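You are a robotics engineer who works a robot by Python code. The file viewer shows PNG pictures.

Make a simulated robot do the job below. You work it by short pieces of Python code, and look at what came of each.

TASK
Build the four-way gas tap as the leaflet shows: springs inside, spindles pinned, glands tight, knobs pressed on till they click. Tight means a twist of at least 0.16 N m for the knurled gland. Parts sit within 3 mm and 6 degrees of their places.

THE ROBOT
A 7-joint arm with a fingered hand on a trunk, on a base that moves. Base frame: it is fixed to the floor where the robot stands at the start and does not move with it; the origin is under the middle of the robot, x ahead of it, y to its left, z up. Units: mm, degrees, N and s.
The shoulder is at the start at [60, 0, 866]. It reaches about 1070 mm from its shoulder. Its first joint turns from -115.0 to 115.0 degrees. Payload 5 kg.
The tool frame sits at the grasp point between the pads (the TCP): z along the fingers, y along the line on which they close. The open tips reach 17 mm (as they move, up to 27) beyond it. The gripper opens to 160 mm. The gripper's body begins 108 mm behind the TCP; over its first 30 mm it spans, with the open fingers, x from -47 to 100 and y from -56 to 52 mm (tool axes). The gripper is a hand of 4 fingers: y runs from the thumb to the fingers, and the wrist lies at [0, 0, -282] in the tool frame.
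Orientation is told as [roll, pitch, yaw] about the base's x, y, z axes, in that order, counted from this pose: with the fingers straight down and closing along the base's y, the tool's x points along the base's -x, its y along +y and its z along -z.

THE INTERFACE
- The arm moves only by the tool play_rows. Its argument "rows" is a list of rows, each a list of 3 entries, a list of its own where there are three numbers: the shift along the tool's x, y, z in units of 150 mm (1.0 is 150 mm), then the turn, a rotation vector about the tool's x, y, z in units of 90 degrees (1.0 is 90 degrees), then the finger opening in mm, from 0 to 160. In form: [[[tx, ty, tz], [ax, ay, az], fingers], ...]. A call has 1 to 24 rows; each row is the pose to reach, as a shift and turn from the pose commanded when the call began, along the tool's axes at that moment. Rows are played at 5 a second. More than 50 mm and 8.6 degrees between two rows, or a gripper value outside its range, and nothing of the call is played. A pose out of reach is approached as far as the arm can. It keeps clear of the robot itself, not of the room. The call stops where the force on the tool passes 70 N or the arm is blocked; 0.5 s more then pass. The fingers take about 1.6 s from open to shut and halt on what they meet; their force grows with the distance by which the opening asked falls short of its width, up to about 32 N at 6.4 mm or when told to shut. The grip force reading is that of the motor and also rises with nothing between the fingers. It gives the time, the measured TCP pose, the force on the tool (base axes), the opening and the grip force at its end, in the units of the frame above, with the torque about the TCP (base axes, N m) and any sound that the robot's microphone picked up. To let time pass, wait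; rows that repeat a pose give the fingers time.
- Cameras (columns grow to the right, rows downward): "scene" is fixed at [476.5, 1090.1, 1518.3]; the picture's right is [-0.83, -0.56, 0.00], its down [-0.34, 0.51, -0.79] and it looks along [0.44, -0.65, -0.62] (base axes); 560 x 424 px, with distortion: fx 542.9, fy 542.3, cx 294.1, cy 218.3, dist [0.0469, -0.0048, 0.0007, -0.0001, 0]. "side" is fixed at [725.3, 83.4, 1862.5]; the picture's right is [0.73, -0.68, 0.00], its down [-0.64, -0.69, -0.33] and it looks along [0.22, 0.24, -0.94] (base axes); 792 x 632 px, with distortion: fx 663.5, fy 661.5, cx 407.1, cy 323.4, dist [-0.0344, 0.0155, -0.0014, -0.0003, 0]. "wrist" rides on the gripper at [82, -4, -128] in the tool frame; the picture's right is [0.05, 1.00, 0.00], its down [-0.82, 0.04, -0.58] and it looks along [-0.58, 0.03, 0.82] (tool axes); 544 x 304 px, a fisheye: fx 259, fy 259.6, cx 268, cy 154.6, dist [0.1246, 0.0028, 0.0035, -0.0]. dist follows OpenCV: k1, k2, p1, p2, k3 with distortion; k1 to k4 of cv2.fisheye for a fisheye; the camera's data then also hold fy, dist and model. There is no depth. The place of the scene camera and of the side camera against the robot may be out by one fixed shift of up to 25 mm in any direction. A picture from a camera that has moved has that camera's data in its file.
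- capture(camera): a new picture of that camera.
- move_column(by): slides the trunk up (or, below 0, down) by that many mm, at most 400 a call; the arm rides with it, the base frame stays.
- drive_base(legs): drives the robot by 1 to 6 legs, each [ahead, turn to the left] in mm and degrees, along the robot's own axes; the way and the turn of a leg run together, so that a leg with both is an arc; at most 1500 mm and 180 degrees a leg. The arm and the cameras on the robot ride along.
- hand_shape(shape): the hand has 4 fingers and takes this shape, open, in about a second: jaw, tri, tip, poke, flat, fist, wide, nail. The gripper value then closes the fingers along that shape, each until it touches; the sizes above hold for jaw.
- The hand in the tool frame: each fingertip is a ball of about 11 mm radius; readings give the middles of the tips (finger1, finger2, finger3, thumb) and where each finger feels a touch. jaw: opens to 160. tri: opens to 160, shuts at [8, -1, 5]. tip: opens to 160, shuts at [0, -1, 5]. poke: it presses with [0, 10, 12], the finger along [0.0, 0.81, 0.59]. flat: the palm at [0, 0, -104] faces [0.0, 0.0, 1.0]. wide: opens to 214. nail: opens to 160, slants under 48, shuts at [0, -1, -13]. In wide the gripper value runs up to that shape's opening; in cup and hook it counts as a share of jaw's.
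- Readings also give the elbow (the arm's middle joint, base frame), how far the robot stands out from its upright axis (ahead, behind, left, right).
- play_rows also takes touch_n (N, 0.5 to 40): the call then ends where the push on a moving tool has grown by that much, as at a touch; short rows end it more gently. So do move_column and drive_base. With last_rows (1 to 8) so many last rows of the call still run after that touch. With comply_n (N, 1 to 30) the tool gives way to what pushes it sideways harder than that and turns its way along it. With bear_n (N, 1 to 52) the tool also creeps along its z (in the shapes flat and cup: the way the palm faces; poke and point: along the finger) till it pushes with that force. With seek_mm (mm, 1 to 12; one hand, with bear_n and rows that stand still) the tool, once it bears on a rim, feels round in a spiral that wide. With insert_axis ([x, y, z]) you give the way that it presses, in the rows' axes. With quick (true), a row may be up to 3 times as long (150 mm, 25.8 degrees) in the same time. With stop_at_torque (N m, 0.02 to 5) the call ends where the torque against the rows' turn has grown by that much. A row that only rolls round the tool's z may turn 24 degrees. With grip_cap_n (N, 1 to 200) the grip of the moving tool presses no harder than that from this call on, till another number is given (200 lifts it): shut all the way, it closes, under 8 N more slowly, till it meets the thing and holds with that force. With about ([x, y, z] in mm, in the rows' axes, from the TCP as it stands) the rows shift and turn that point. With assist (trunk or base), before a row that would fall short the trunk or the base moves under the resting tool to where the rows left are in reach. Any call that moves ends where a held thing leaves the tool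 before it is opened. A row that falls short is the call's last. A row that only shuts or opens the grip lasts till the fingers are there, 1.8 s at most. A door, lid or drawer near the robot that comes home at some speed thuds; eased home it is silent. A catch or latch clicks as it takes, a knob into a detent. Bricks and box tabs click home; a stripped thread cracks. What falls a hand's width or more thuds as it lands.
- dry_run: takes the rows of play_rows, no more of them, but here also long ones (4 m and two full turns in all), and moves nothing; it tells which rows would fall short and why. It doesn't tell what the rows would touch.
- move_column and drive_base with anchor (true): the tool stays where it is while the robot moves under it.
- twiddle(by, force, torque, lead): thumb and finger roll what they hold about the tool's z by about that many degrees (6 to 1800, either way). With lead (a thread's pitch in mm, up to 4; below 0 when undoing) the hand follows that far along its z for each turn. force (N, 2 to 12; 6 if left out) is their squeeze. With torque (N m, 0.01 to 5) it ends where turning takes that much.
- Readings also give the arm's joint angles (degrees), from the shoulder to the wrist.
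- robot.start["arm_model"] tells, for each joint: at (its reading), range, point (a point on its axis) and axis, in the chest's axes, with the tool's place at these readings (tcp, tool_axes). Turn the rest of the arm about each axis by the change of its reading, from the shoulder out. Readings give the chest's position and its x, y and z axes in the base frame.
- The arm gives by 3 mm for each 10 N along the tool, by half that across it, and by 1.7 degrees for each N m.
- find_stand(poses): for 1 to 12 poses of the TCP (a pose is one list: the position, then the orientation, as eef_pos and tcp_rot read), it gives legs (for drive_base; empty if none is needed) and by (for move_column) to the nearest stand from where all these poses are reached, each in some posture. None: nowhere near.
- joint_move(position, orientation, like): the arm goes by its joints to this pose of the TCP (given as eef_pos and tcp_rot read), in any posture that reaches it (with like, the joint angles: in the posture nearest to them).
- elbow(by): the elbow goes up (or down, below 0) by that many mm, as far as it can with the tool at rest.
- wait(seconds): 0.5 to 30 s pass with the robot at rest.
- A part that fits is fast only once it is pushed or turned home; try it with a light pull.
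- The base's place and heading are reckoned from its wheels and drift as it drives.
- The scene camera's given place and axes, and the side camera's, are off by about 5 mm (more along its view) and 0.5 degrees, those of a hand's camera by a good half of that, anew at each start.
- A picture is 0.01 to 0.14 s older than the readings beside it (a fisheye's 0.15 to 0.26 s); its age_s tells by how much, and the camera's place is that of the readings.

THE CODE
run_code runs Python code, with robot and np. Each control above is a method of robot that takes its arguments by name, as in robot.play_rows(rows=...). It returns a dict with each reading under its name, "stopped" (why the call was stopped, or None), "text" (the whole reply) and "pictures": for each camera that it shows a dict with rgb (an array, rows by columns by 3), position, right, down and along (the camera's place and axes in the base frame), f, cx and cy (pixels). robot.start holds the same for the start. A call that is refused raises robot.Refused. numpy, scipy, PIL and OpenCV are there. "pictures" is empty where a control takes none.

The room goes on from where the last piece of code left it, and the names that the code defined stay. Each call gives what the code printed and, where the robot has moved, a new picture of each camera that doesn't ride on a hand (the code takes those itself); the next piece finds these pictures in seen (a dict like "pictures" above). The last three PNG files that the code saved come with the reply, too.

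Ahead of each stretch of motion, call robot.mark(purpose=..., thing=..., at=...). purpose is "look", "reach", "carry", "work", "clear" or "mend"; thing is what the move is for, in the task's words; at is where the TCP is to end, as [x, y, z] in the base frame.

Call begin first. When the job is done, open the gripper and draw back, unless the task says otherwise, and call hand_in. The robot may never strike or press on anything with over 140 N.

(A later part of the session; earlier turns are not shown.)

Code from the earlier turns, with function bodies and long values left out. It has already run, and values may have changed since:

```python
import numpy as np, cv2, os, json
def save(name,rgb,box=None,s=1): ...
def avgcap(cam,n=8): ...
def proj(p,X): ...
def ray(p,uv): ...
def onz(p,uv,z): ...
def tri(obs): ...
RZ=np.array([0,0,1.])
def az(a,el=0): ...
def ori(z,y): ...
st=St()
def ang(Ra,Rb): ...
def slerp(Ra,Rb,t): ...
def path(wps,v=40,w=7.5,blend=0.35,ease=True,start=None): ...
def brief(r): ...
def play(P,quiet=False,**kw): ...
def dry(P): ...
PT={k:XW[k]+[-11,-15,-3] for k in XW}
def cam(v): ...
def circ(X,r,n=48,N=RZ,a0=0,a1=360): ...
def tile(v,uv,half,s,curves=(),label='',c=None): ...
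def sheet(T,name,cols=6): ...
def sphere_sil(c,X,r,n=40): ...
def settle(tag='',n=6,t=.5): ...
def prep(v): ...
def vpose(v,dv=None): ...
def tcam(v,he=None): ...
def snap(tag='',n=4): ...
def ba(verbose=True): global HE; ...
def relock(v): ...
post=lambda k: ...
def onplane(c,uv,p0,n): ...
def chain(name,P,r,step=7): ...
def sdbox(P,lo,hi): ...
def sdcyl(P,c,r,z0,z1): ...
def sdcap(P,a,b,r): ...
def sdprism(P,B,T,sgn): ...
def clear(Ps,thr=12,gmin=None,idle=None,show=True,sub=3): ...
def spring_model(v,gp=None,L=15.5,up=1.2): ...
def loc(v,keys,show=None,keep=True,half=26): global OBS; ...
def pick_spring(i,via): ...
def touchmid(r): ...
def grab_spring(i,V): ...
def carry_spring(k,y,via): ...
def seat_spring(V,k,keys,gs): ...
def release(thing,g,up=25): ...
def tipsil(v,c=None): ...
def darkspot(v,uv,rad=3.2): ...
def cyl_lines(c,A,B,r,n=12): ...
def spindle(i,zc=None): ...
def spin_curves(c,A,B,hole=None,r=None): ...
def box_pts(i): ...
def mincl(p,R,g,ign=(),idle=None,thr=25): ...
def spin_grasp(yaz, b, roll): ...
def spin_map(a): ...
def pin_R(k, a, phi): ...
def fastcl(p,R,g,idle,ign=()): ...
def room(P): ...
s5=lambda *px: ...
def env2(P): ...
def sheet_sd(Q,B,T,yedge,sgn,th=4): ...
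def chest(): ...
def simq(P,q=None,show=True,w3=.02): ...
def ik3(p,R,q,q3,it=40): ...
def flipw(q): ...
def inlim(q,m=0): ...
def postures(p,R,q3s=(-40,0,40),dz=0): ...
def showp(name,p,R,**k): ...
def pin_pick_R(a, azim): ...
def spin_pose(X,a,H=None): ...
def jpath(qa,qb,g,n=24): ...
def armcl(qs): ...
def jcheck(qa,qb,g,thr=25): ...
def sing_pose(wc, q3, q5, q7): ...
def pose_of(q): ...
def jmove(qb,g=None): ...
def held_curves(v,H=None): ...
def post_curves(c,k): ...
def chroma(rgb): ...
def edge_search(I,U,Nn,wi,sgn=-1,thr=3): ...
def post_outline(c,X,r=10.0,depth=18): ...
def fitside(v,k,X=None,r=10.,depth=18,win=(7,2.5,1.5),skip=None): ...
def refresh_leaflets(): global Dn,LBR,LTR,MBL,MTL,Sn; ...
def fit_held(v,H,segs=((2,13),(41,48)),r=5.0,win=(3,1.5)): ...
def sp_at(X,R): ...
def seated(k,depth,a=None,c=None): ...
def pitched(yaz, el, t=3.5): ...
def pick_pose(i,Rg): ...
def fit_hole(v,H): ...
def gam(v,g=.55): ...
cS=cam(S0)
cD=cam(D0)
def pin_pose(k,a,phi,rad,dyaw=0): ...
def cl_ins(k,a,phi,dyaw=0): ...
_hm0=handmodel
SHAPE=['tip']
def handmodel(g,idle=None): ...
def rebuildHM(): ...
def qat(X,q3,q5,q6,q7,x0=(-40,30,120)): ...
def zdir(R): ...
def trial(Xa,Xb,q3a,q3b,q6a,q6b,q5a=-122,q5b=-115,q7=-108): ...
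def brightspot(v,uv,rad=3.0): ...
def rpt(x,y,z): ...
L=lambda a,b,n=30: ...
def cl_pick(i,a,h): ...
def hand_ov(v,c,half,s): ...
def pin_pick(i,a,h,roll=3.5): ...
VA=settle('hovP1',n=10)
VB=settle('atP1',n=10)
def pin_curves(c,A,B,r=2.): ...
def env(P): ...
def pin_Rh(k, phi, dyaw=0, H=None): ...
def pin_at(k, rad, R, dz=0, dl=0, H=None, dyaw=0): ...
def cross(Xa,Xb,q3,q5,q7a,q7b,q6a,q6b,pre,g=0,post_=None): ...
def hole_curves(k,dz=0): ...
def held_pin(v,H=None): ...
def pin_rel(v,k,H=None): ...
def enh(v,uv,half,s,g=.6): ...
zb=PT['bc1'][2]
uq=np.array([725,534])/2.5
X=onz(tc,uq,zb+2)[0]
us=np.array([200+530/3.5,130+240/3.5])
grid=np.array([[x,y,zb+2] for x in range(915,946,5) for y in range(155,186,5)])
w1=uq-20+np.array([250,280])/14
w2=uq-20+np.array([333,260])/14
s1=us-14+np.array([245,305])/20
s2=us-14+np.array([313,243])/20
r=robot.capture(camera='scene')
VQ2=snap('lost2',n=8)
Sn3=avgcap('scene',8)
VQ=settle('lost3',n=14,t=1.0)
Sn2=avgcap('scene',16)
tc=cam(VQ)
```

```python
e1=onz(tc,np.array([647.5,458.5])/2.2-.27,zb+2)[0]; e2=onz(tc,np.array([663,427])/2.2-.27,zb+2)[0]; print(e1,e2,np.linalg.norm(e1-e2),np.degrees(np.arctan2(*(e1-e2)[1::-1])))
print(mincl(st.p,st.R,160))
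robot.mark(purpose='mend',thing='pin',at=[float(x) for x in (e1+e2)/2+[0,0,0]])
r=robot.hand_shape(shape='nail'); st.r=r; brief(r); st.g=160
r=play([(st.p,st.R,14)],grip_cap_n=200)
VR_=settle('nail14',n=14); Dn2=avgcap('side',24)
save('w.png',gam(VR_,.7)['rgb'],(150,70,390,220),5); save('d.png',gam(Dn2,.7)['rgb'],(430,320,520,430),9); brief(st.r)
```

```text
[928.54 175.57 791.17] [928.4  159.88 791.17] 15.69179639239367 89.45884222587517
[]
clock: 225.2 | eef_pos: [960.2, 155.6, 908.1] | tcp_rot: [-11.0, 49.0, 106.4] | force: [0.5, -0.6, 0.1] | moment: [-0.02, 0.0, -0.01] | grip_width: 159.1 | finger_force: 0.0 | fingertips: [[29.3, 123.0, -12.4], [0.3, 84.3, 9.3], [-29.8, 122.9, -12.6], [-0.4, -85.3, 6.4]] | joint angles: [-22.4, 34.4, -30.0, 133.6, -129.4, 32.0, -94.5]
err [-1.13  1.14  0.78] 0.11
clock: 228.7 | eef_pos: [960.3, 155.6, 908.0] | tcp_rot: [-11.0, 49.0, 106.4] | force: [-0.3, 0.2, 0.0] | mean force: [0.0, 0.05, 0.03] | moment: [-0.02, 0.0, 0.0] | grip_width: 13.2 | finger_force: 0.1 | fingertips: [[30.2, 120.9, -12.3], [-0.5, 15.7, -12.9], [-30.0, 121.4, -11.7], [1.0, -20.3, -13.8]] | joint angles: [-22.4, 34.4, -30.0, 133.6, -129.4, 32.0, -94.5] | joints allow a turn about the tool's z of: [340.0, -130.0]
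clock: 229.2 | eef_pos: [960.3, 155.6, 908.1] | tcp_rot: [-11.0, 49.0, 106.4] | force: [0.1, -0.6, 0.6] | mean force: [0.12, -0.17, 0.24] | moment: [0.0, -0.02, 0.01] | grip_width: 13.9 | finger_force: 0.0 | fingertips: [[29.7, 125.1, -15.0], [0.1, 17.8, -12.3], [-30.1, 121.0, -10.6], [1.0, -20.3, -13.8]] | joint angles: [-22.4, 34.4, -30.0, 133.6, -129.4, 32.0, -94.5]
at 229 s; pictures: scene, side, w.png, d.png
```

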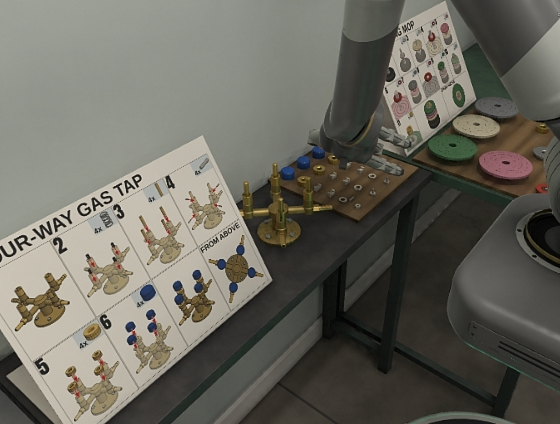

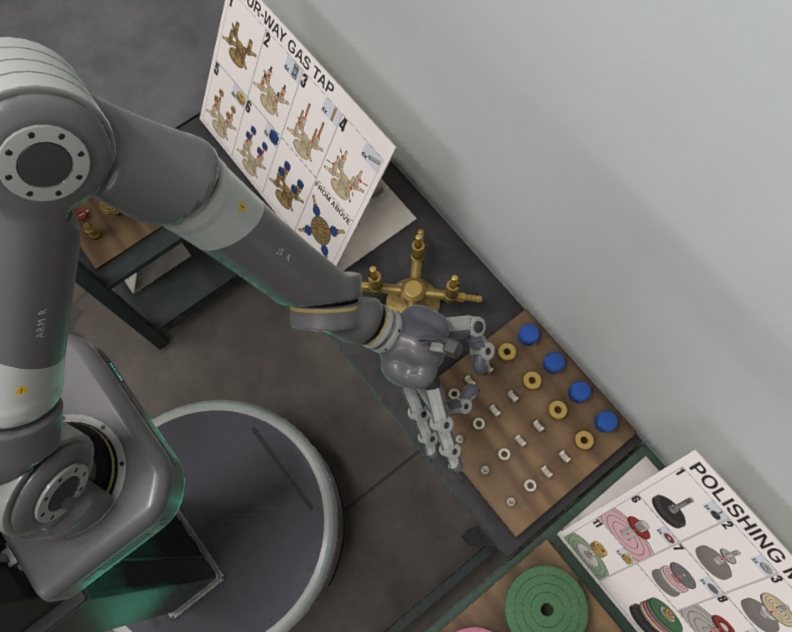

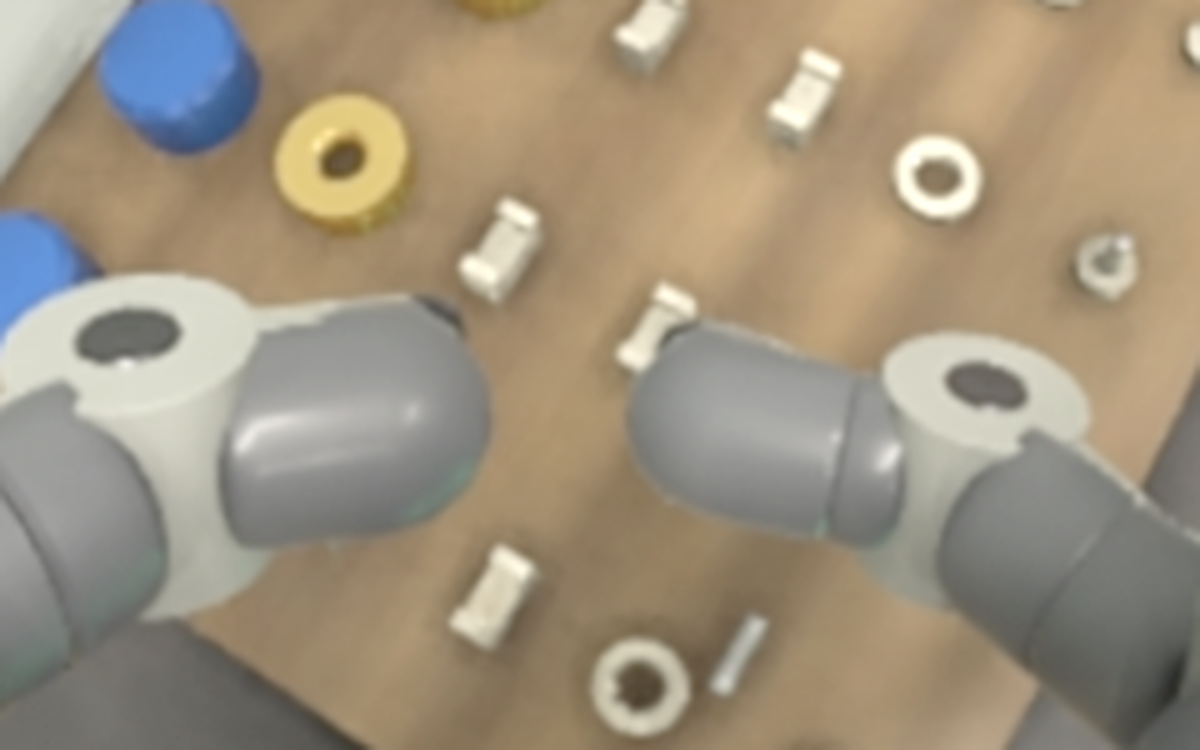

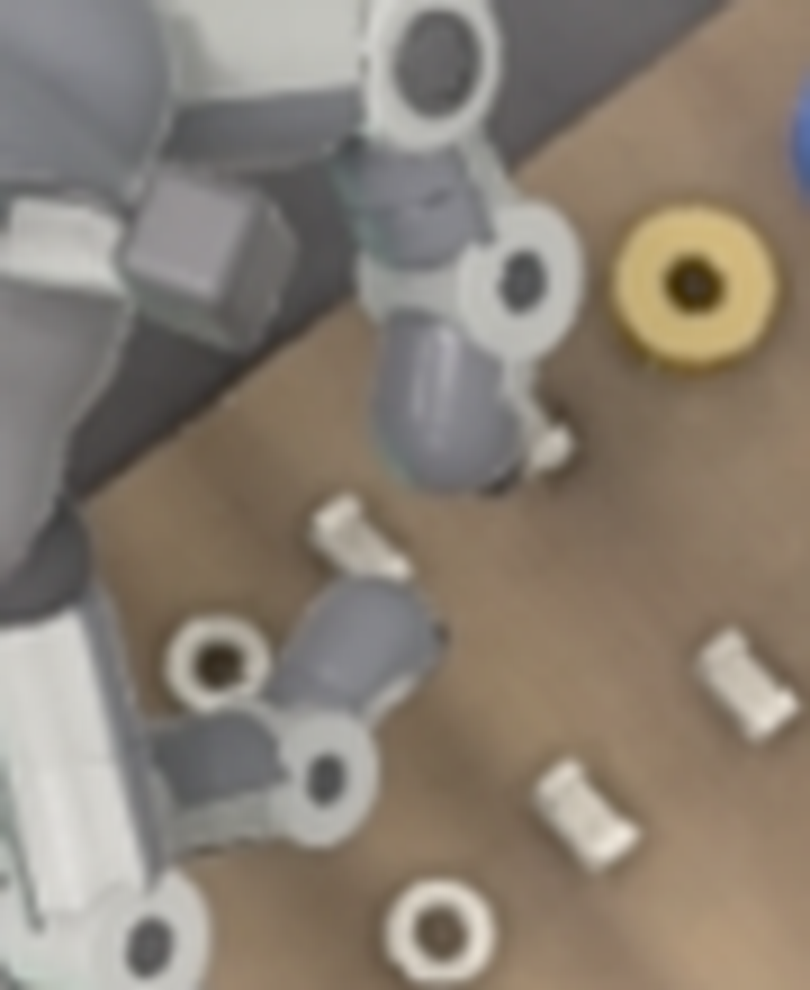

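```python
p,R=loc(VR_,['pinh1','sph1','sph3','pinh3','gl2','gl3'],None,keep=False); tc=cam(VR_); tt=tcam(VR_)
W=lambda x,y: np.array([150+(x+.5)/5-.5,70+(y+.5)/5-.5]); Dd=lambda x,y: np.array([430+(x+.5)/9-.5,320+(y+.5)/9-.5])
for nm_,a,b in(('thumb nail',W(455,315),Dd(503,488)),('finger nail',W(672,333),Dd(443,632)),('thumb knuckle',W(128,336),Dd(522,280)),('finger knuckle',W(986,384),Dd(326,780))):
    X,e=tri([(tc,a),(cD,b)]); print(nm_,R.T@(X-p),np.round(e,1).tolist())
for nm_,a in(('T nail tip',W(463,327)),('T nail base',W(415,297)),('F nail tip',W(660,347)),('F nail base',W(697,323))):
    v=ray(tt,a)[0]; print(nm_,[np.round(tt['position']+v*(x-tt['position'][0])/v[0],1).tolist() for x in(3,5,7,9)])
f=VR_['r']['fingertips']; print(f)
ims=[tile(gam(VR_,.7),np.array([262.,150]),50,10,[sphere_sil(tt,np.array([0,17.3,-12.5]),10.5),sphere_sil(tt,np.array([0,-19.8,-13.8]),12)],c=tt)]
ims[0].save('t.png')
```

```text
loc nail14 dv [-0.45 -1.09 -0.78 -0.   -0.02 -0.04] true-cmd [-1.08 -0.23  0.05] [-0.05  0.1  -0.19] res [ 0.01  0.05  0.07 -0.17  0.11  0.02 -0.24  0.09 -0.03  0.02  0.05 -0.06] [('pinh1', np.float64(6.31), 48), ('sph1', np.float64(9.18), 48), ('sph3', np.float64(9.17), 48), ('pinh3', np.float64(6.34), 46), ('gl2', np.float64(14.43), 48), ('gl3', np.float64(14.43), 48)]
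thumb nail [  6.98 -12.62  -3.37] [[-0.7, -0.2], [-0.1, 0.2]]
finger nail [ 5.16 11.92 -2.37] [[0.2, 0.2], [0.1, -0.0]]
thumb knuckle [ 13.64 -42.72 -21.13] [[-0.3, 0.1], [0.0, 0.1]]
finger knuckle [ 11.09  42.46 -18.98] [[0.3, 0.5], [0.2, -0.0]]
T nail tip [[3.0, -11.7, 0.5], [5.0, -11.4, -2.7], [7.0, -11.1, -6.0], [9.0, -10.8, -9.3]]
T nail base [[3.0, -17.9, 6.8], [5.0, -17.5, 3.4], [7.0, -17.0, -0.1], [9.0, -16.6, -3.5]]
F nail tip [[3.0, 10.7, -1.8], [5.0, 10.4, -5.0], [7.0, 10.1, -8.2], [9.0, 9.8, -11.4]]
F nail base [[3.0, 15.2, 3.8], [5.0, 14.8, 0.5], [7.0, 14.4, -2.9], [9.0, 14.0, -6.2]]
[[29.7, 125.1, -15.0], [0.1, 17.8, -12.3], [-30.1, 121.0, -10.6], [1.0, -20.3, -13.8]]
at 229 s; pictures: t.png
```

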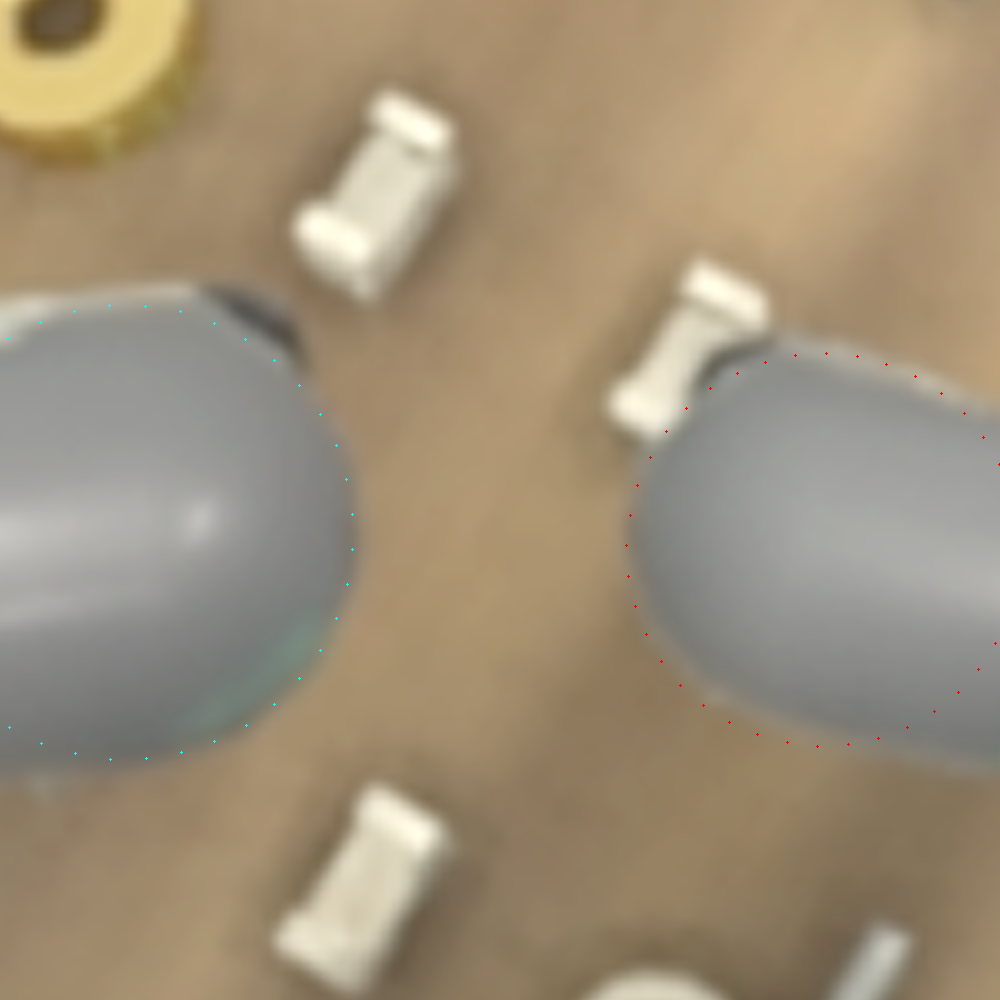

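```python
def boxedges(lo,hi,n=5):
    out=[]
    for a in range(3):
        o=[i for i in range(3) if i!=a]
        for u in(lo,hi):
            for w in(lo,hi):
                for t in np.linspace(0,1,n):
                    x=np.zeros(3); x[a]=lo[a]+(hi[a]-lo[a])*t; x[o[0]]=u[o[0]]; x[o[1]]=w[o[1]]; out.append(rpt(*x))
    return np.array(out)
s=room(PT['sph1'])[0]; Bx=boxedges([s[0]+29,s[1]-9.5,zb],[s[0]+39,s[1]+9.5,zb+11],3)
T=[tile(gam(v,.8),proj(cam(v),rpt(s[0]+34,s[1],zb+6))[0],20,12,[Bx],v['tag']) for v in(VA,VB,VR_)]
sheet(T,'t.png',3); print(s,room(e1),room(e2))
```

```text
[925.17 259.04 794.13] [[910.82 251.86 791.17]] [[911.97 236.21 791.17]]
at 229 s; pictures: t.png
```

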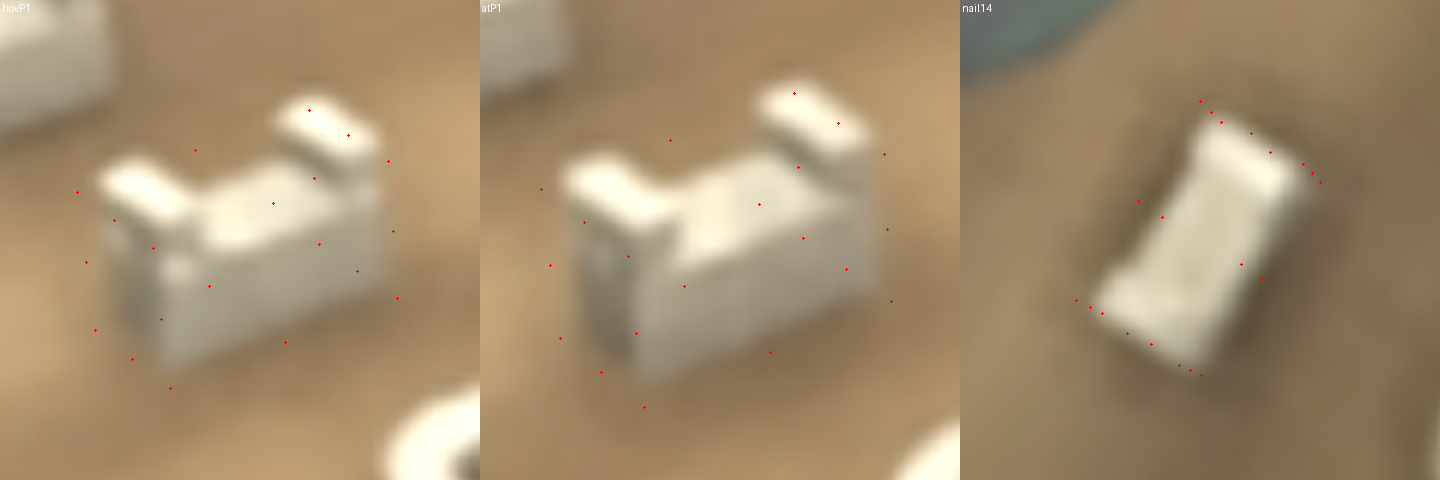

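```python
_hm1=handmodel
def handmodel(g,idle=None):
    if SHAPE[0]!='nail': return _hm1(g,idle)
    nm,C,r=_hm0(g,idle); nm=np.array(nm); keep=~np.isin(nm,['tipF','fing','tipT','thumb']); h=g/2-7; S=[]
    S+=chain('tipF',[[0,17.3+h,-12.5],[0,42.5+h,-19]],[10.5,11.5])+chain('fing',[[0,42.5+h,-19],[0,58+h/3,-56],[0,42,-100]],[14,15,13])
    S+=chain('tipT',[[0,-19.8-h,-13.8],[0,-42.7-h,-21]],[12,12])+chain('thumb',[[0,-42.7-h,-21],[0,-68-h/3,-54],[0,-42,-100]],[15.5,17,15])
    return list(nm[keep])+[s[0] for s in S],np.r_[C[keep],[s[1] for s in S]],np.r_[r[keep],[s[2] for s in S]]
SHAPE[0]='nail'; rebuildHM()
pd=(e1-e2)/np.linalg.norm(e1-e2)
Xp=e2+pd*2.2; Rn=ori(-RZ,az(170)); NP=np.array([0,-.7,-1.0])
pn=np.r_[Xp[:2],zb]-Rn@NP; print(pn,mincl(pn,Rn,14))
qa=np.array(st.r['joint angles'],float)
qb=qat((945,165,885),-33,-132,-28,-70); pb,Rb=pose_of(qb); print(np.round(qb),zdir(Rb),ang(Rb,Rn))
o=jcheck(qa,qb,14,thr=30)
if not o or o[0][1][0]>15:
    r=jmove(qb); st.g=14
    P=path([(pn+[0,0,40],slerp(st.R,Rn,.9),14),(pn+[0,0,12],Rn,14)],v=26); o=clear(P,thr=14,idle=[125]); d=dry(P); print(d)
    if 'every row' in d:
        r=play(P); VS=settle('overFlat',n=14); save('w.png',gam(VS,.8)['rgb'],(130,40,410,230),4)
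        p,R=loc(VS,['pinh2','sph2','sph1','pinh1'],'l.png',keep=False)
```

```text
[927.73 162.2  788.17] [('idle-table', -4.2), ('tipT-board', 0.8), ('tipF-board', 1.0)]
[  -6.   31.  -33.  120. -132.  -28.  -70.] [151.  77.] 28.533864003165057
clear: 
dev 24 sink 8 len 55 arm {} [[969.0, 157.0, 888.0], [969.0, 161.0, 878.0], [962.0, 164.0, 877.0]]
jmove err [ 0.17  0.42 -0.69] 0.05
clock: 231.7 | eef_pos: [945.2, 165.4, 884.3] | tcp_rot: [-9.8, 9.4, 104.4] | force: [-0.1, -0.1, 0.5] | moment: [-0.03, 0.01, 0.01] | grip_width: 14.0 | finger_force: 0.1 | fingertips: [[30.0, 123.9, -15.1], [0.1, 17.8, -12.3], [-30.9, 124.8, -15.0], [1.0, -20.3, -13.8]] | joint angles: [-7.1, 31.4, -34.4, 120.3, -130.6, -28.6, -70.6]
clear: thumb-cradle1 10.3@6, tipF-cup1 12.3@6, tipT-cup1 12.3@6, tipT-board 12.8@6, tipT-cradle1 12.8@6, tipF-board 13.0@6
every row is in reach
fingertips at the last pose, as now bent (base frame): [[800.0, 154.0, 815.0], [910.0, 165.0, 812.0], [810.0, 213.0, 815.0], [947.0, 159.0, 814.0]]
err [ 0.77 -0.3   0.03] 0.17
clock: 233.6 | eef_pos: [928.5, 161.9, 800.2] | tcp_rot: [-0.1, -0.1, 79.9] | force: [-0.6, 0.4, 0.0] | moment: [-0.04, 0.01, -0.01] | grip_width: 14.0 | finger_force: 0.0 | fingertips: [[30.0, 123.9, -15.1], [0.1, 17.8, -12.3], [-30.9, 124.8, -15.0], [1.0, -20.3, -13.8]] | joint angles: [-4.9, 47.6, -35.7, 110.1, -123.3, -43.5, -42.7] | joints allow a turn about the tool's z of: [220.0, -150.0]
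loc overFlat dv [-0.25  0.54 -0.29 -0.02  0.01 -0.09] true-cmd [-0.12  0.42 -0.27] [ 0.09 -0.11 -0.21] res [ 0.13  0.32 -0.05 -0.1   0.01 -0.   -0.08 -0.1 ] [('pinh2', np.float64(6.28), 47), ('sph2', np.float64(9.06), 48), ('sph1', np.float64(8.94), 24), ('pinh1', np.float64(6.25), 0)]
at 234 s; pictures: scene, side, w.png, l.png
```

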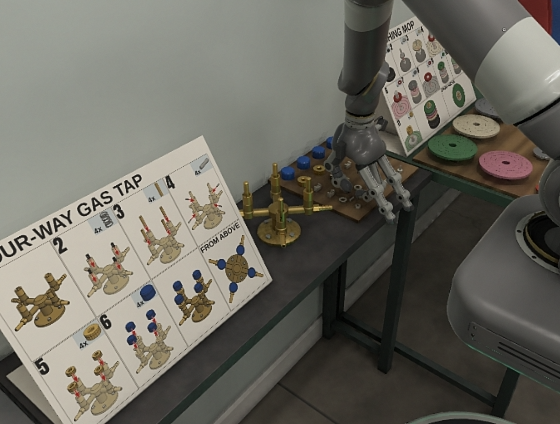

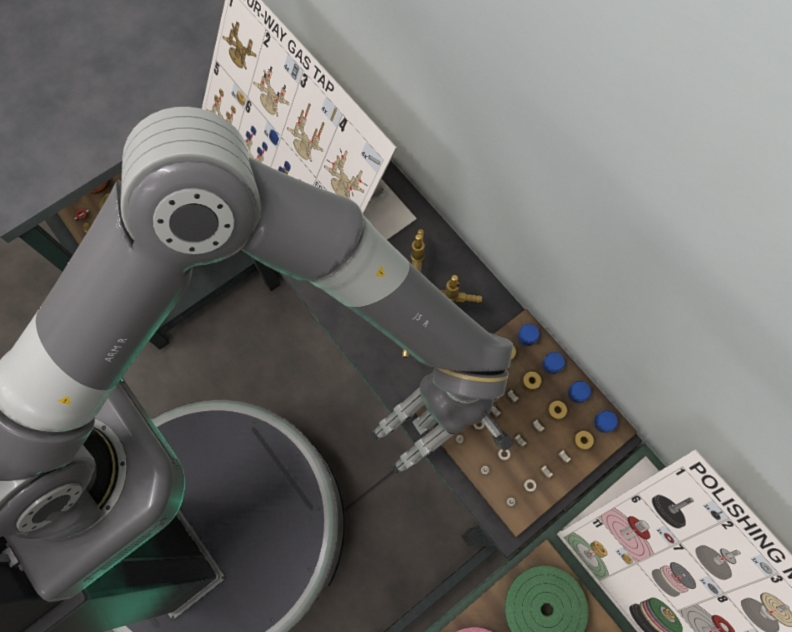

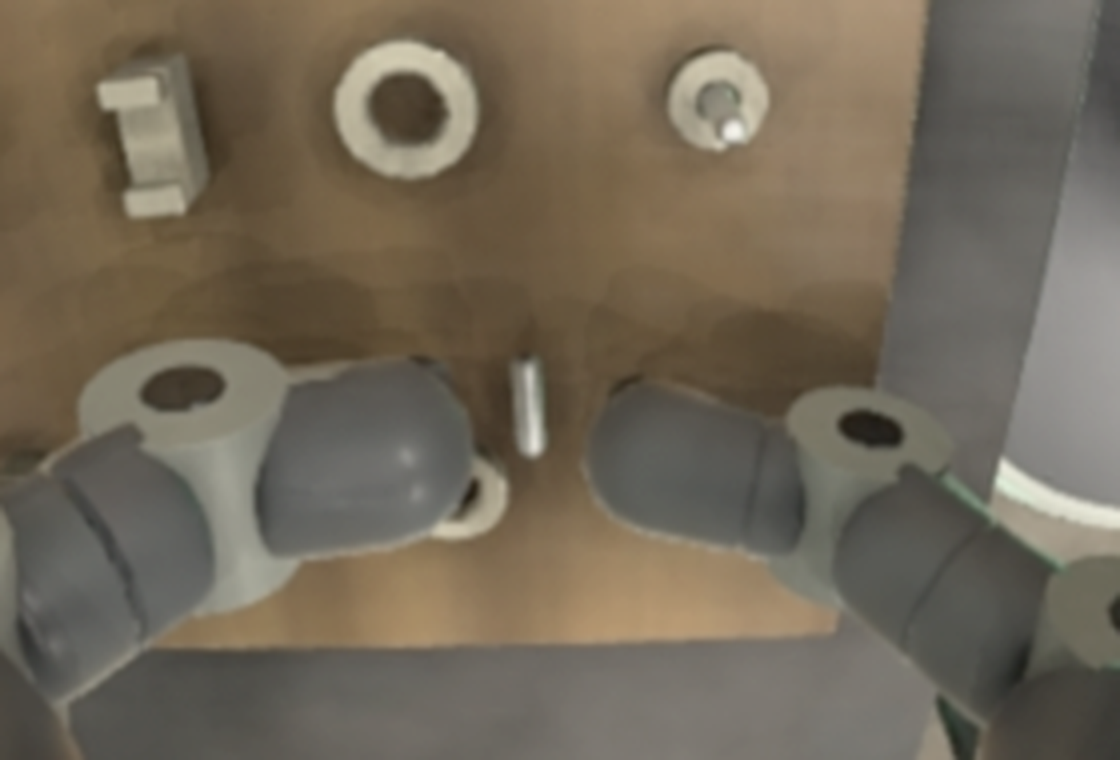

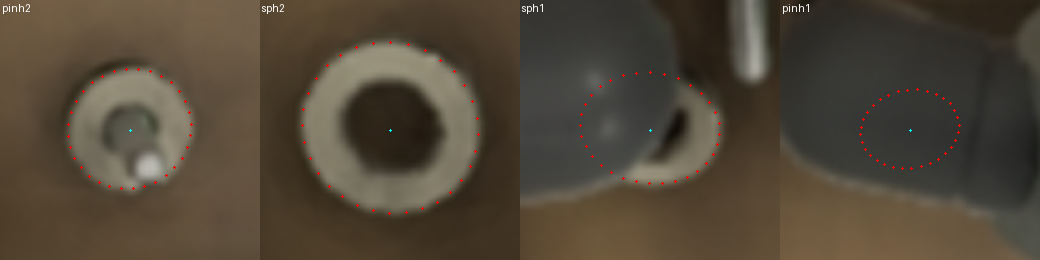

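```python
tc=cam(VS); p,R=vpose(VS)
A=np.array([928.55,175.7,zb+2]); B=np.array([928.4,159.7,zb+2])
u=proj(tc,(A+B)/2)[0]
sheet([tile(VS,u,20,14,pin_curves(tc,A,B),c=tc),tile(gam(VS),u,20,14,[],c=tc)],'t.png',2)
print('ends in tool',R.T@(A-p),R.T@(B-p))
```

```text
ends in tool [-13.02   1.41   8.75] [ 2.75 -1.28  8.73]
at 234 s; pictures: t.png
```

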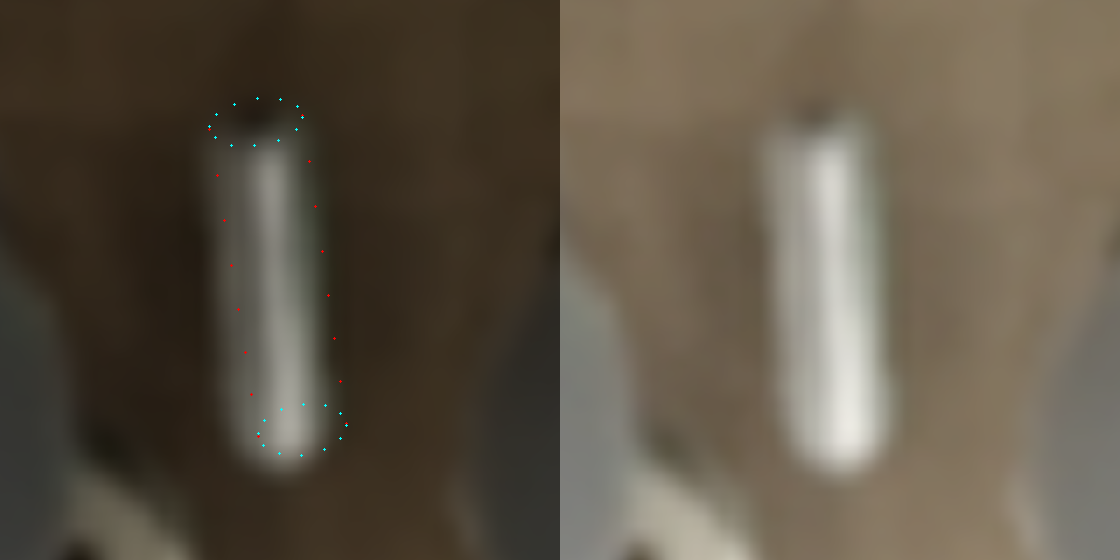

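```python
pg=st.p+Rn@[.7,-.2,0]+[0,0,-8.3]
r=play(path([(pg,Rn,14)],v=4.5,ease=False),quiet=True)
r=play([(st.p,st.R,14)]*4,bear_n=3)
print(st.p)
r=play([(st.p,st.R,0)]*5,bear_n=3,grip_cap_n=5)
VT=settle('nailGrip',n=14); brief(st.r)
tt=tcam(VT); u=proj(tt,[-5,-1,-4])[0]
sheet([tile(gam(VT,.7),u,34,9,[],c=tt)],'t.png',2)
```

```text
[resync] [-0.    0.42 -2.97]
clock: 235.8 | eef_pos: [927.8, 161.9, 788.9] | tcp_rot: [-0.1, -0.1, 79.9] | force: [0.7, 0.5, 1.5] | mean force: [0.08, 0.17, 0.46] | moment: [-0.01, -0.03, 0.0] | grip_width: 14.0 | finger_force: 0.1 | fingertips: [[30.0, 123.9, -15.1], [0.1, 17.8, -12.3], [-30.9, 124.8, -15.0], [1.0, -20.3, -13.8]] | touch: [-, [-0.1, 18.5, -1.3], -, [0.0, -19.8, -1.0]] | joint angles: [-4.1, 48.8, -34.7, 109.8, -122.5, -42.3, -44.0] | joints allow a turn about the tool's z of: [220.0, -150.0]
[927.8 161.9 788.9]
[resync] [ 0.2  0.  -0.4]
clock: 237.3 | eef_pos: [928.0, 161.9, 788.5] | tcp_rot: [-0.1, -0.1, 79.9] | force: [0.2, 0.2, 1.4] | mean force: [0.77, -0.18, 2.84] | moment: [0.0, -0.03, -0.01] | grip_width: 0.0 | finger_force: 4.9 | fingertips: [[29.6, 118.6, -9.3], [0.0, 6.9, -11.9], [-30.0, 117.9, -9.1], [0.7, -12.7, -14.1]] | touch: [-, [-1.6, 1.6, -4.3], -, [-0.2, -6.4, -3.7]] | joint angles: [-4.1, 48.9, -34.7, 109.7, -122.5, -42.3, -44.0] | joints allow a turn about the tool's z of: [220.0, -150.0]
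clock: 237.8 | eef_pos: [927.9, 161.9, 788.5] | tcp_rot: [-0.1, -0.1, 79.9] | force: [0.1, -1.1, 3.3] | mean force: [0.63, -0.11, 2.33] | moment: [0.0, 0.01, 0.01] | grip_width: 0.0 | finger_force: 5.5 | fingertips: [[30.0, 105.5, -0.6], [0.0, 6.9, -11.9], [-29.5, 105.7, -1.3], [0.7, -12.7, -14.1]] | touch: [-, [-0.6, 1.2, -4.7], -, [-0.3, -6.4, -3.6]] | joint angles: [-4.1, 48.9, -34.7, 109.7, -122.5, -42.3, -44.0]
at 238 s; pictures: scene, side, t.png
```

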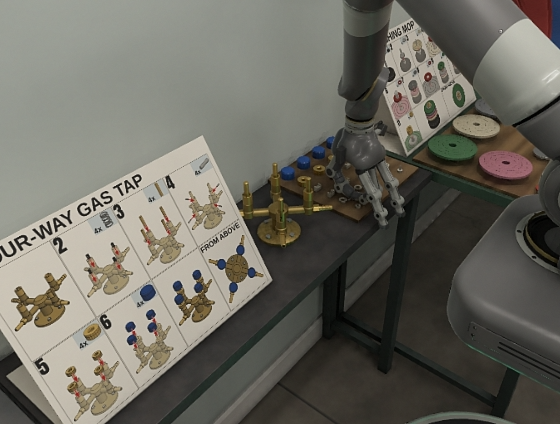

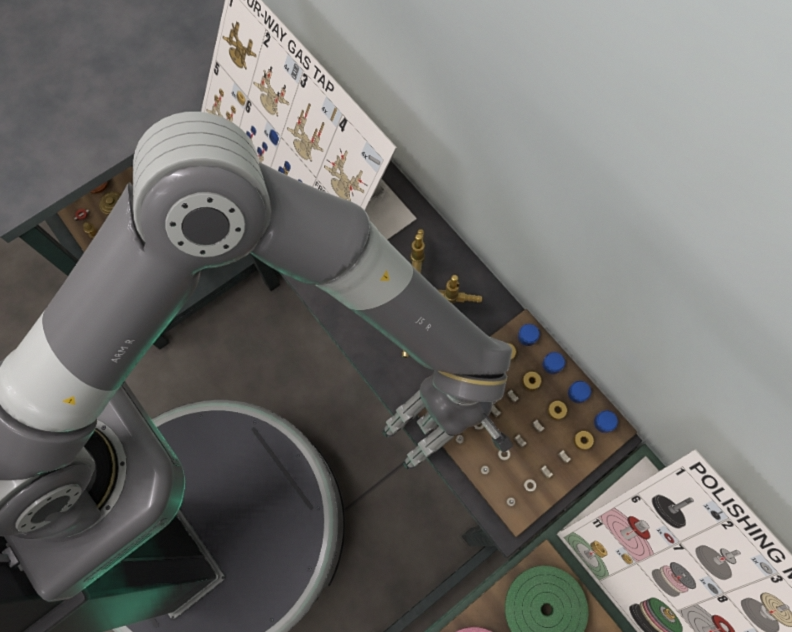

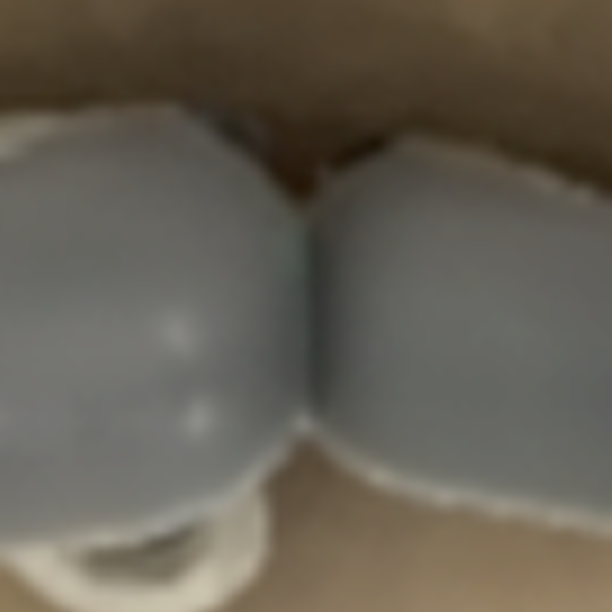

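```python
r=play([(st.p+[0,0,8],st.R,0),(st.p+[0,0,16],st.R,0),(st.p+[0,0,24],st.R,0)])
VU=settle('nailLift',n=14); brief(st.r); Sn2=avgcap('scene',20)
p,R=vpose(VU)
sheet([tile(gam(VU,.7),u+[0,-10],44,7,[],c=tt),tile(gam(Sn2,.7),proj(cS,p)[0],22,14,[],c=cS)],'t.png',2)
```

```text
err [-0.2 -0.7 -0.9] 0.0
clock: 238.9 | eef_pos: [927.8, 161.2, 811.6] | tcp_rot: [-0.1, -0.1, 79.9] | force: [0.2, -0.9, -0.3] | moment: [-0.05, 0.02, 0.0] | grip_width: 0.0 | finger_force: 5.0 | fingertips: [[29.5, 99.3, 1.8], [0.0, 6.9, -11.9], [-29.9, 99.6, 2.3], [0.7, -12.7, -14.1]] | touch: [-, [-0.3, -0.8, -4.3], -, [0.3, -2.6, -5.3]] | joint angles: [-5.6, 46.4, -36.7, 110.3, -124.0, -44.7, -41.7] | joints allow a turn about the tool's z of: [220.0, -150.0]
clock: 239.4 | eef_pos: [927.8, 161.2, 811.4] | tcp_rot: [-0.1, -0.1, 79.9] | force: [-0.6, -0.6, -0.1] | mean force: [-0.26, 0.27, 0.23] | moment: [-0.01, 0.01, 0.0] | grip_width: 0.0 | finger_force: 5.4 | fingertips: [[29.5, 99.3, 1.8], [0.0, 6.9, -11.9], [-29.9, 99.6, 2.3], [0.7, -12.7, -14.1]] | touch: [-, [0.1, -1.3, -4.2], -, [0.0, -3.4, -5.6]] | joint angles: [-5.6, 46.4, -36.7, 110.3, -124.0, -44.7, -41.7]
at 239 s; pictures: scene, side, t.png
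```

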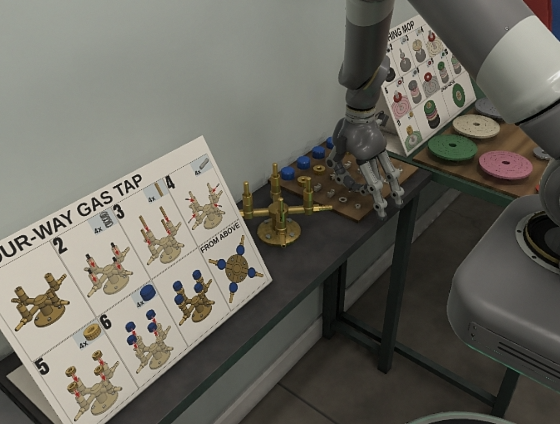

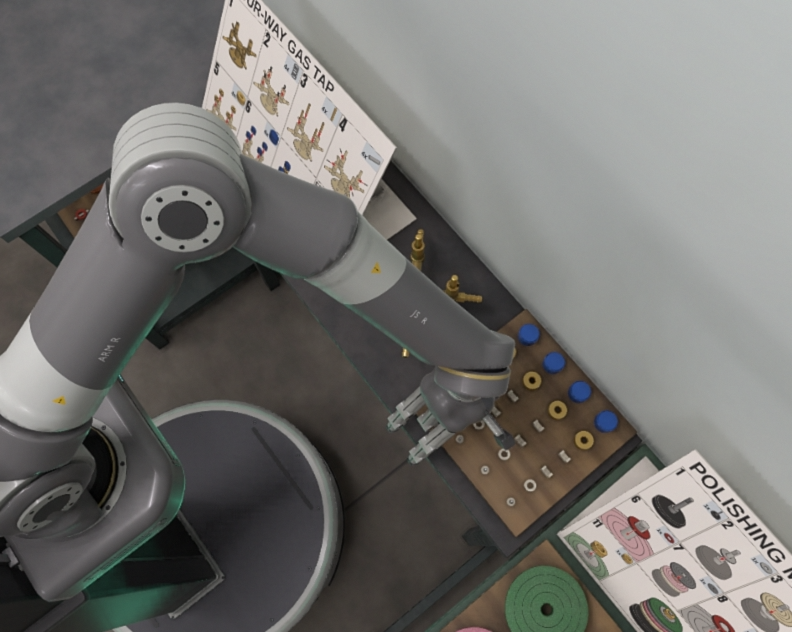

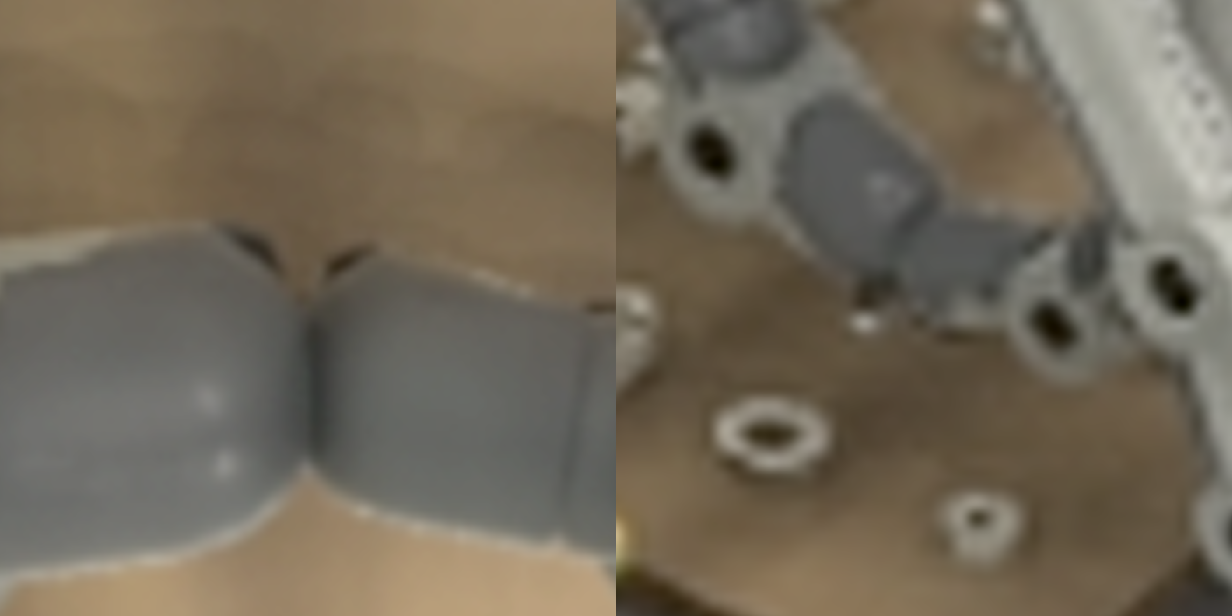

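```python
p,R=loc(VU,['pinh2','sph2','sph1','pinh1'],None,keep=False)
us=proj(cS,vpose(VU,np.zeros(6))[0])[0]-22+np.array([865-616,321])/14
v=ray(cS,us)[0]; o=R.T@(cS['position']-p); d=R.T@v
for x in(-12,-13.5,-15,-16.5): print(np.round(o+d*(x-o[0])/d[0],1))
un=u+[0,-10]-44+np.array([305,465])/7; v=ray(tt,un)[0]
for z in(-6,-4,-2,0): print('notch',np.round(tt['position']+v*(z-tt['position'][2])/v[2],1))
A=np.array([-15,-2,-4.]); B=np.array([2,-2,-4.])
sheet([tile(gam(VU,.7),u,30,9,pin_curves(tt,A,B),c=tt),tile(gam(Sn2,.7),proj(cS,p)[0],15,18,[np.concatenate(pin_curves(cS,p+R@A,p+R@B))[::2],np.r_[circ(PT['sph1'],9.1,16),circ(PT['pinh1'],6.3,12)],np.concatenate([sphere_sil(cS,p+R@np.array(x),rr)[::2] for x,rr in(([0,8,-12],10.5),([0,-12.5,-14],12))])],c=cS)],'t.png',2)
```

```text
loc nailLift dv [-0.26  0.41  0.22  0.01  0.   -0.31] true-cmd [-0.35 -0.32 -0.3 ] [ 0.03 -0.05 -0.31] res [ 0.12 -0.08  0.16  0.07 -0.18 -0.04 -0.16  0.07] [('pinh2', np.float64(6.33), 46), ('sph2', np.float64(9.12), 48), ('sph1', np.float64(9.1), 0), ('pinh1', np.float64(6.25), 0)]
[-12.   -2.6  -2.2]
[-13.5  -1.5  -3.5]
[-15.   -0.4  -4.8]
[-16.5   0.8  -6.1]
notch [-12.4  -0.9  -6. ]
notch [-14.   -0.9  -4. ]
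notch [-15.5  -0.9  -2. ]
notch [-17.1  -0.9   0. ]
at 239 s; pictures: t.png
```

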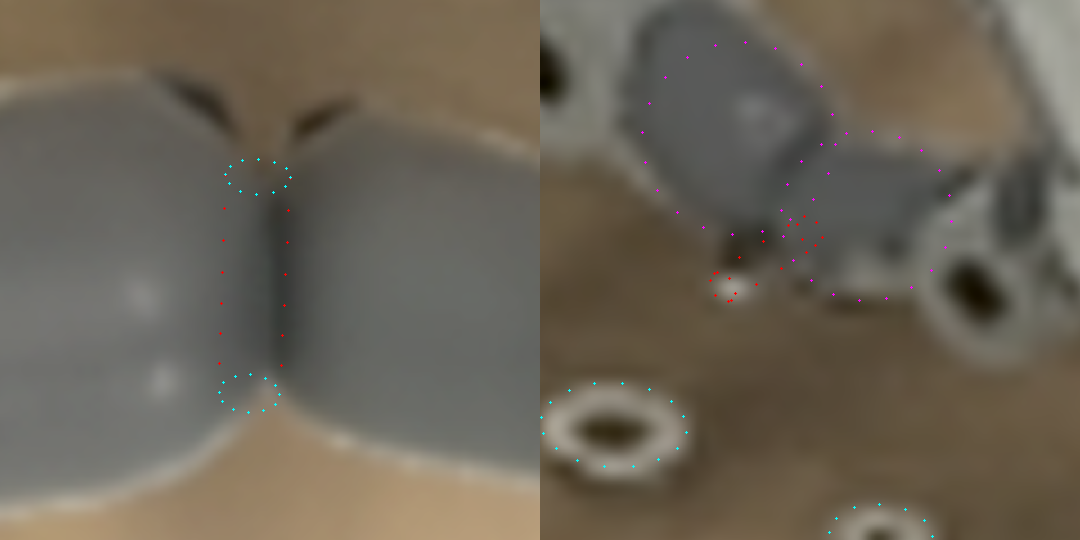

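```python
robot.mark(purpose='mend',thing='pin',at=[float(x) for x in st.p+[0,0,-23]])
z0=789.4
pd_=np.r_[st.p[:2],z0]
r=play(path([(pd_,Rn,0)],v=9)+[(pd_,Rn,5),(pd_,Rn,12)])
VW=settle('flat2',n=14)
p,R=loc(VW,['pinh2','sph2'],None,keep=False); tc=cam(VW); print(p)
A=p+R@[-14.3,-.9,-3]; B=p+R@[2.7,-1,-3]; A[2]=B[2]=zb+2
u2=proj(tc,(A+B)/2)[0]
sheet([tile(VW,u2,22,13,pin_curves(tc,A,B)+[np.r_[circ(A,1.3,10,A-B),circ(B,1.3,10,A-B)]][:0],c=tc),tile(gam(VW),u2,22,13,[],c=tc)],'t.png',2); brief(st.r)
```

```text
err [-0.1 -0.6 -2.6] 0.17
clock: 242.0 | eef_pos: [927.9, 161.3, 786.8] | tcp_rot: [-0.1, -0.1, 79.9] | force: [-0.3, 0.3, 0.4] | mean force: [-0.05, 0.33, 0.5] | moment: [0.03, 0.04, 0.0] | grip_width: 12.3 | finger_force: 0.0 | fingertips: [[30.1, 123.7, -14.1], [-0.1, 15.9, -12.9], [-29.6, 124.1, -14.4], [0.4, -18.7, -13.5]] | joint angles: [-4.2, 48.9, -34.8, 109.7, -122.4, -42.5, -44.0] | joints allow a turn about the tool's z of: [220.0, -150.0]
loc flat2 dv [-0.21  0.16  0.37 -0.    0.01 -0.04] true-cmd [-0.22 -0.02 -1.39] [ 0.1  -0.09 -0.15] res [ 0.03  0.1  -0.03 -0.09] [('pinh2', np.float64(6.28), 48), ('sph2', np.float64(9.02), 48)]
[927.78 161.88 788.01]
clock: 242.5 | eef_pos: [927.9, 161.3, 786.8] | tcp_rot: [-0.1, -0.1, 79.9] | force: [-0.2, 0.7, 0.5] | mean force: [-0.03, -0.15, -0.02] | moment: [0.04, -0.01, -0.05] | grip_width: 12.4 | finger_force: 0.1 | fingertips: [[30.1, 123.4, -15.5], [-0.1, 15.9, -12.9], [-30.2, 125.1, -15.5], [0.4, -18.7, -13.5]] | joint angles: [-4.2, 48.9, -34.8, 109.7, -122.4, -42.5, -44.0]
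at 242 s; pictures: scene, side, t.png
```

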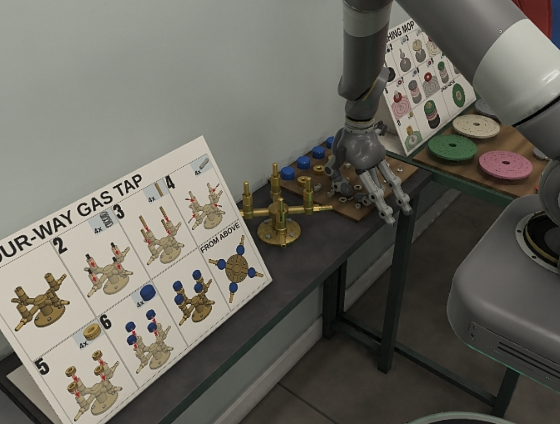

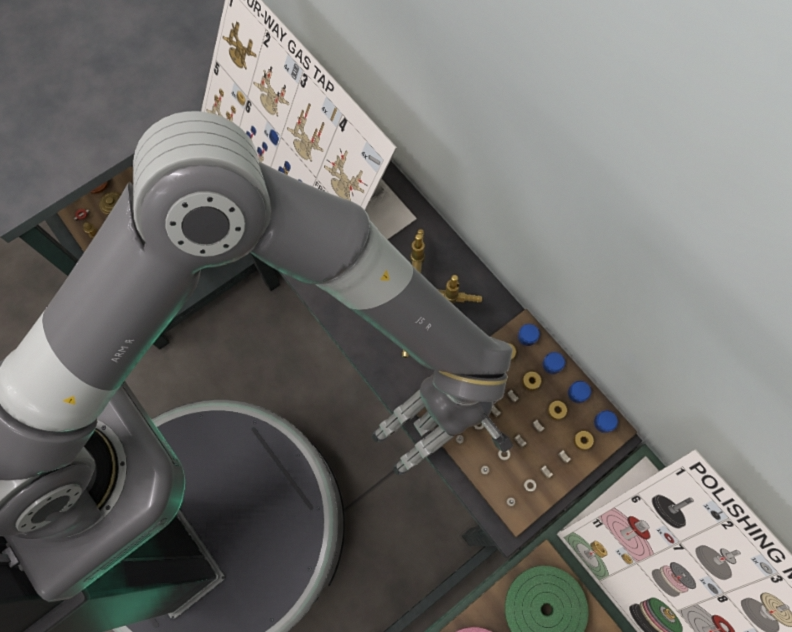

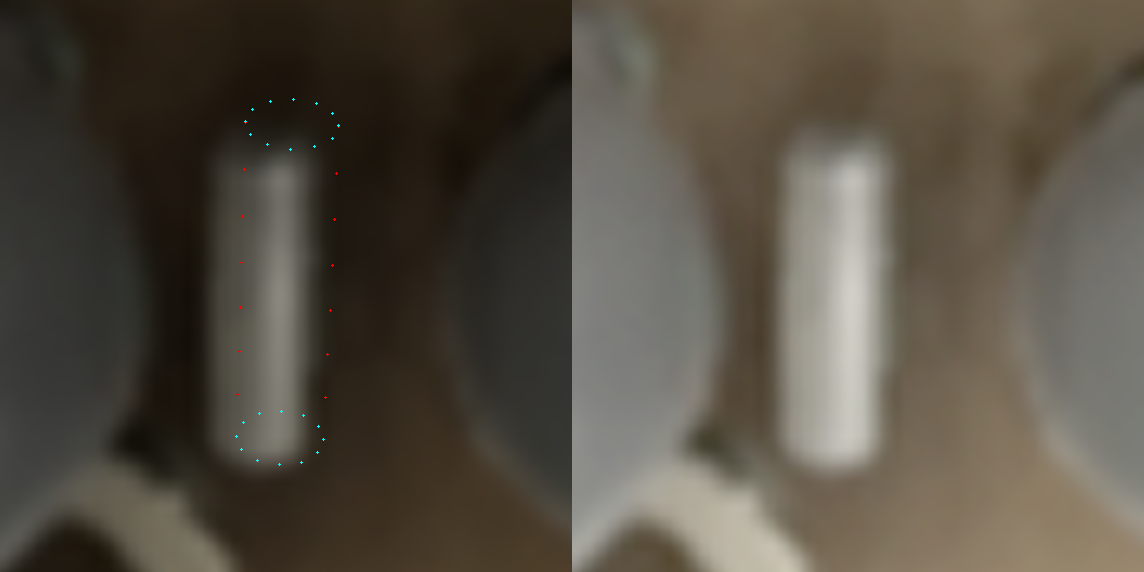

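```python
pg=st.p+Rn@[1.3,-.7,0]+[0,0,.6]
r=play([(pg,Rn,12),(pg,Rn,12)],quiet=True)
VX=settle('flat3',n=12)
p3,R3=loc(VX,['pinh2','sph2'],None,keep=False); print('moved',R3.T@(p3-p))
A=p+R@[-15.2,-1.9,-3]; B=p+R@[1.7,-2.1,-3]; A[2]=B[2]=zb+2.1; print('ends',R3.T@(A-p3),R3.T@(B-p3))
sheet([tile(gam(VX),u2,22,13,pin_curves(cam(VX),A,B,2.1))],'t.png',2)
```

```text
loc flat3 dv [-0.54 -0.26  0.06  0.    0.02 -0.06] true-cmd [-0.97 -0.16 -0.59] [ 0.13 -0.11 -0.12] res [ 0.02  0.16 -0.01 -0.18] [('pinh2', np.float64(6.27), 48), ('sph2', np.float64(9.1), 48)]
moved [ 1.56  0.01 -1.41]
ends [-16.76  -1.92  -1.81] [ 0.14 -2.11 -1.86]
at 243 s; pictures: scene, side, t.png
```

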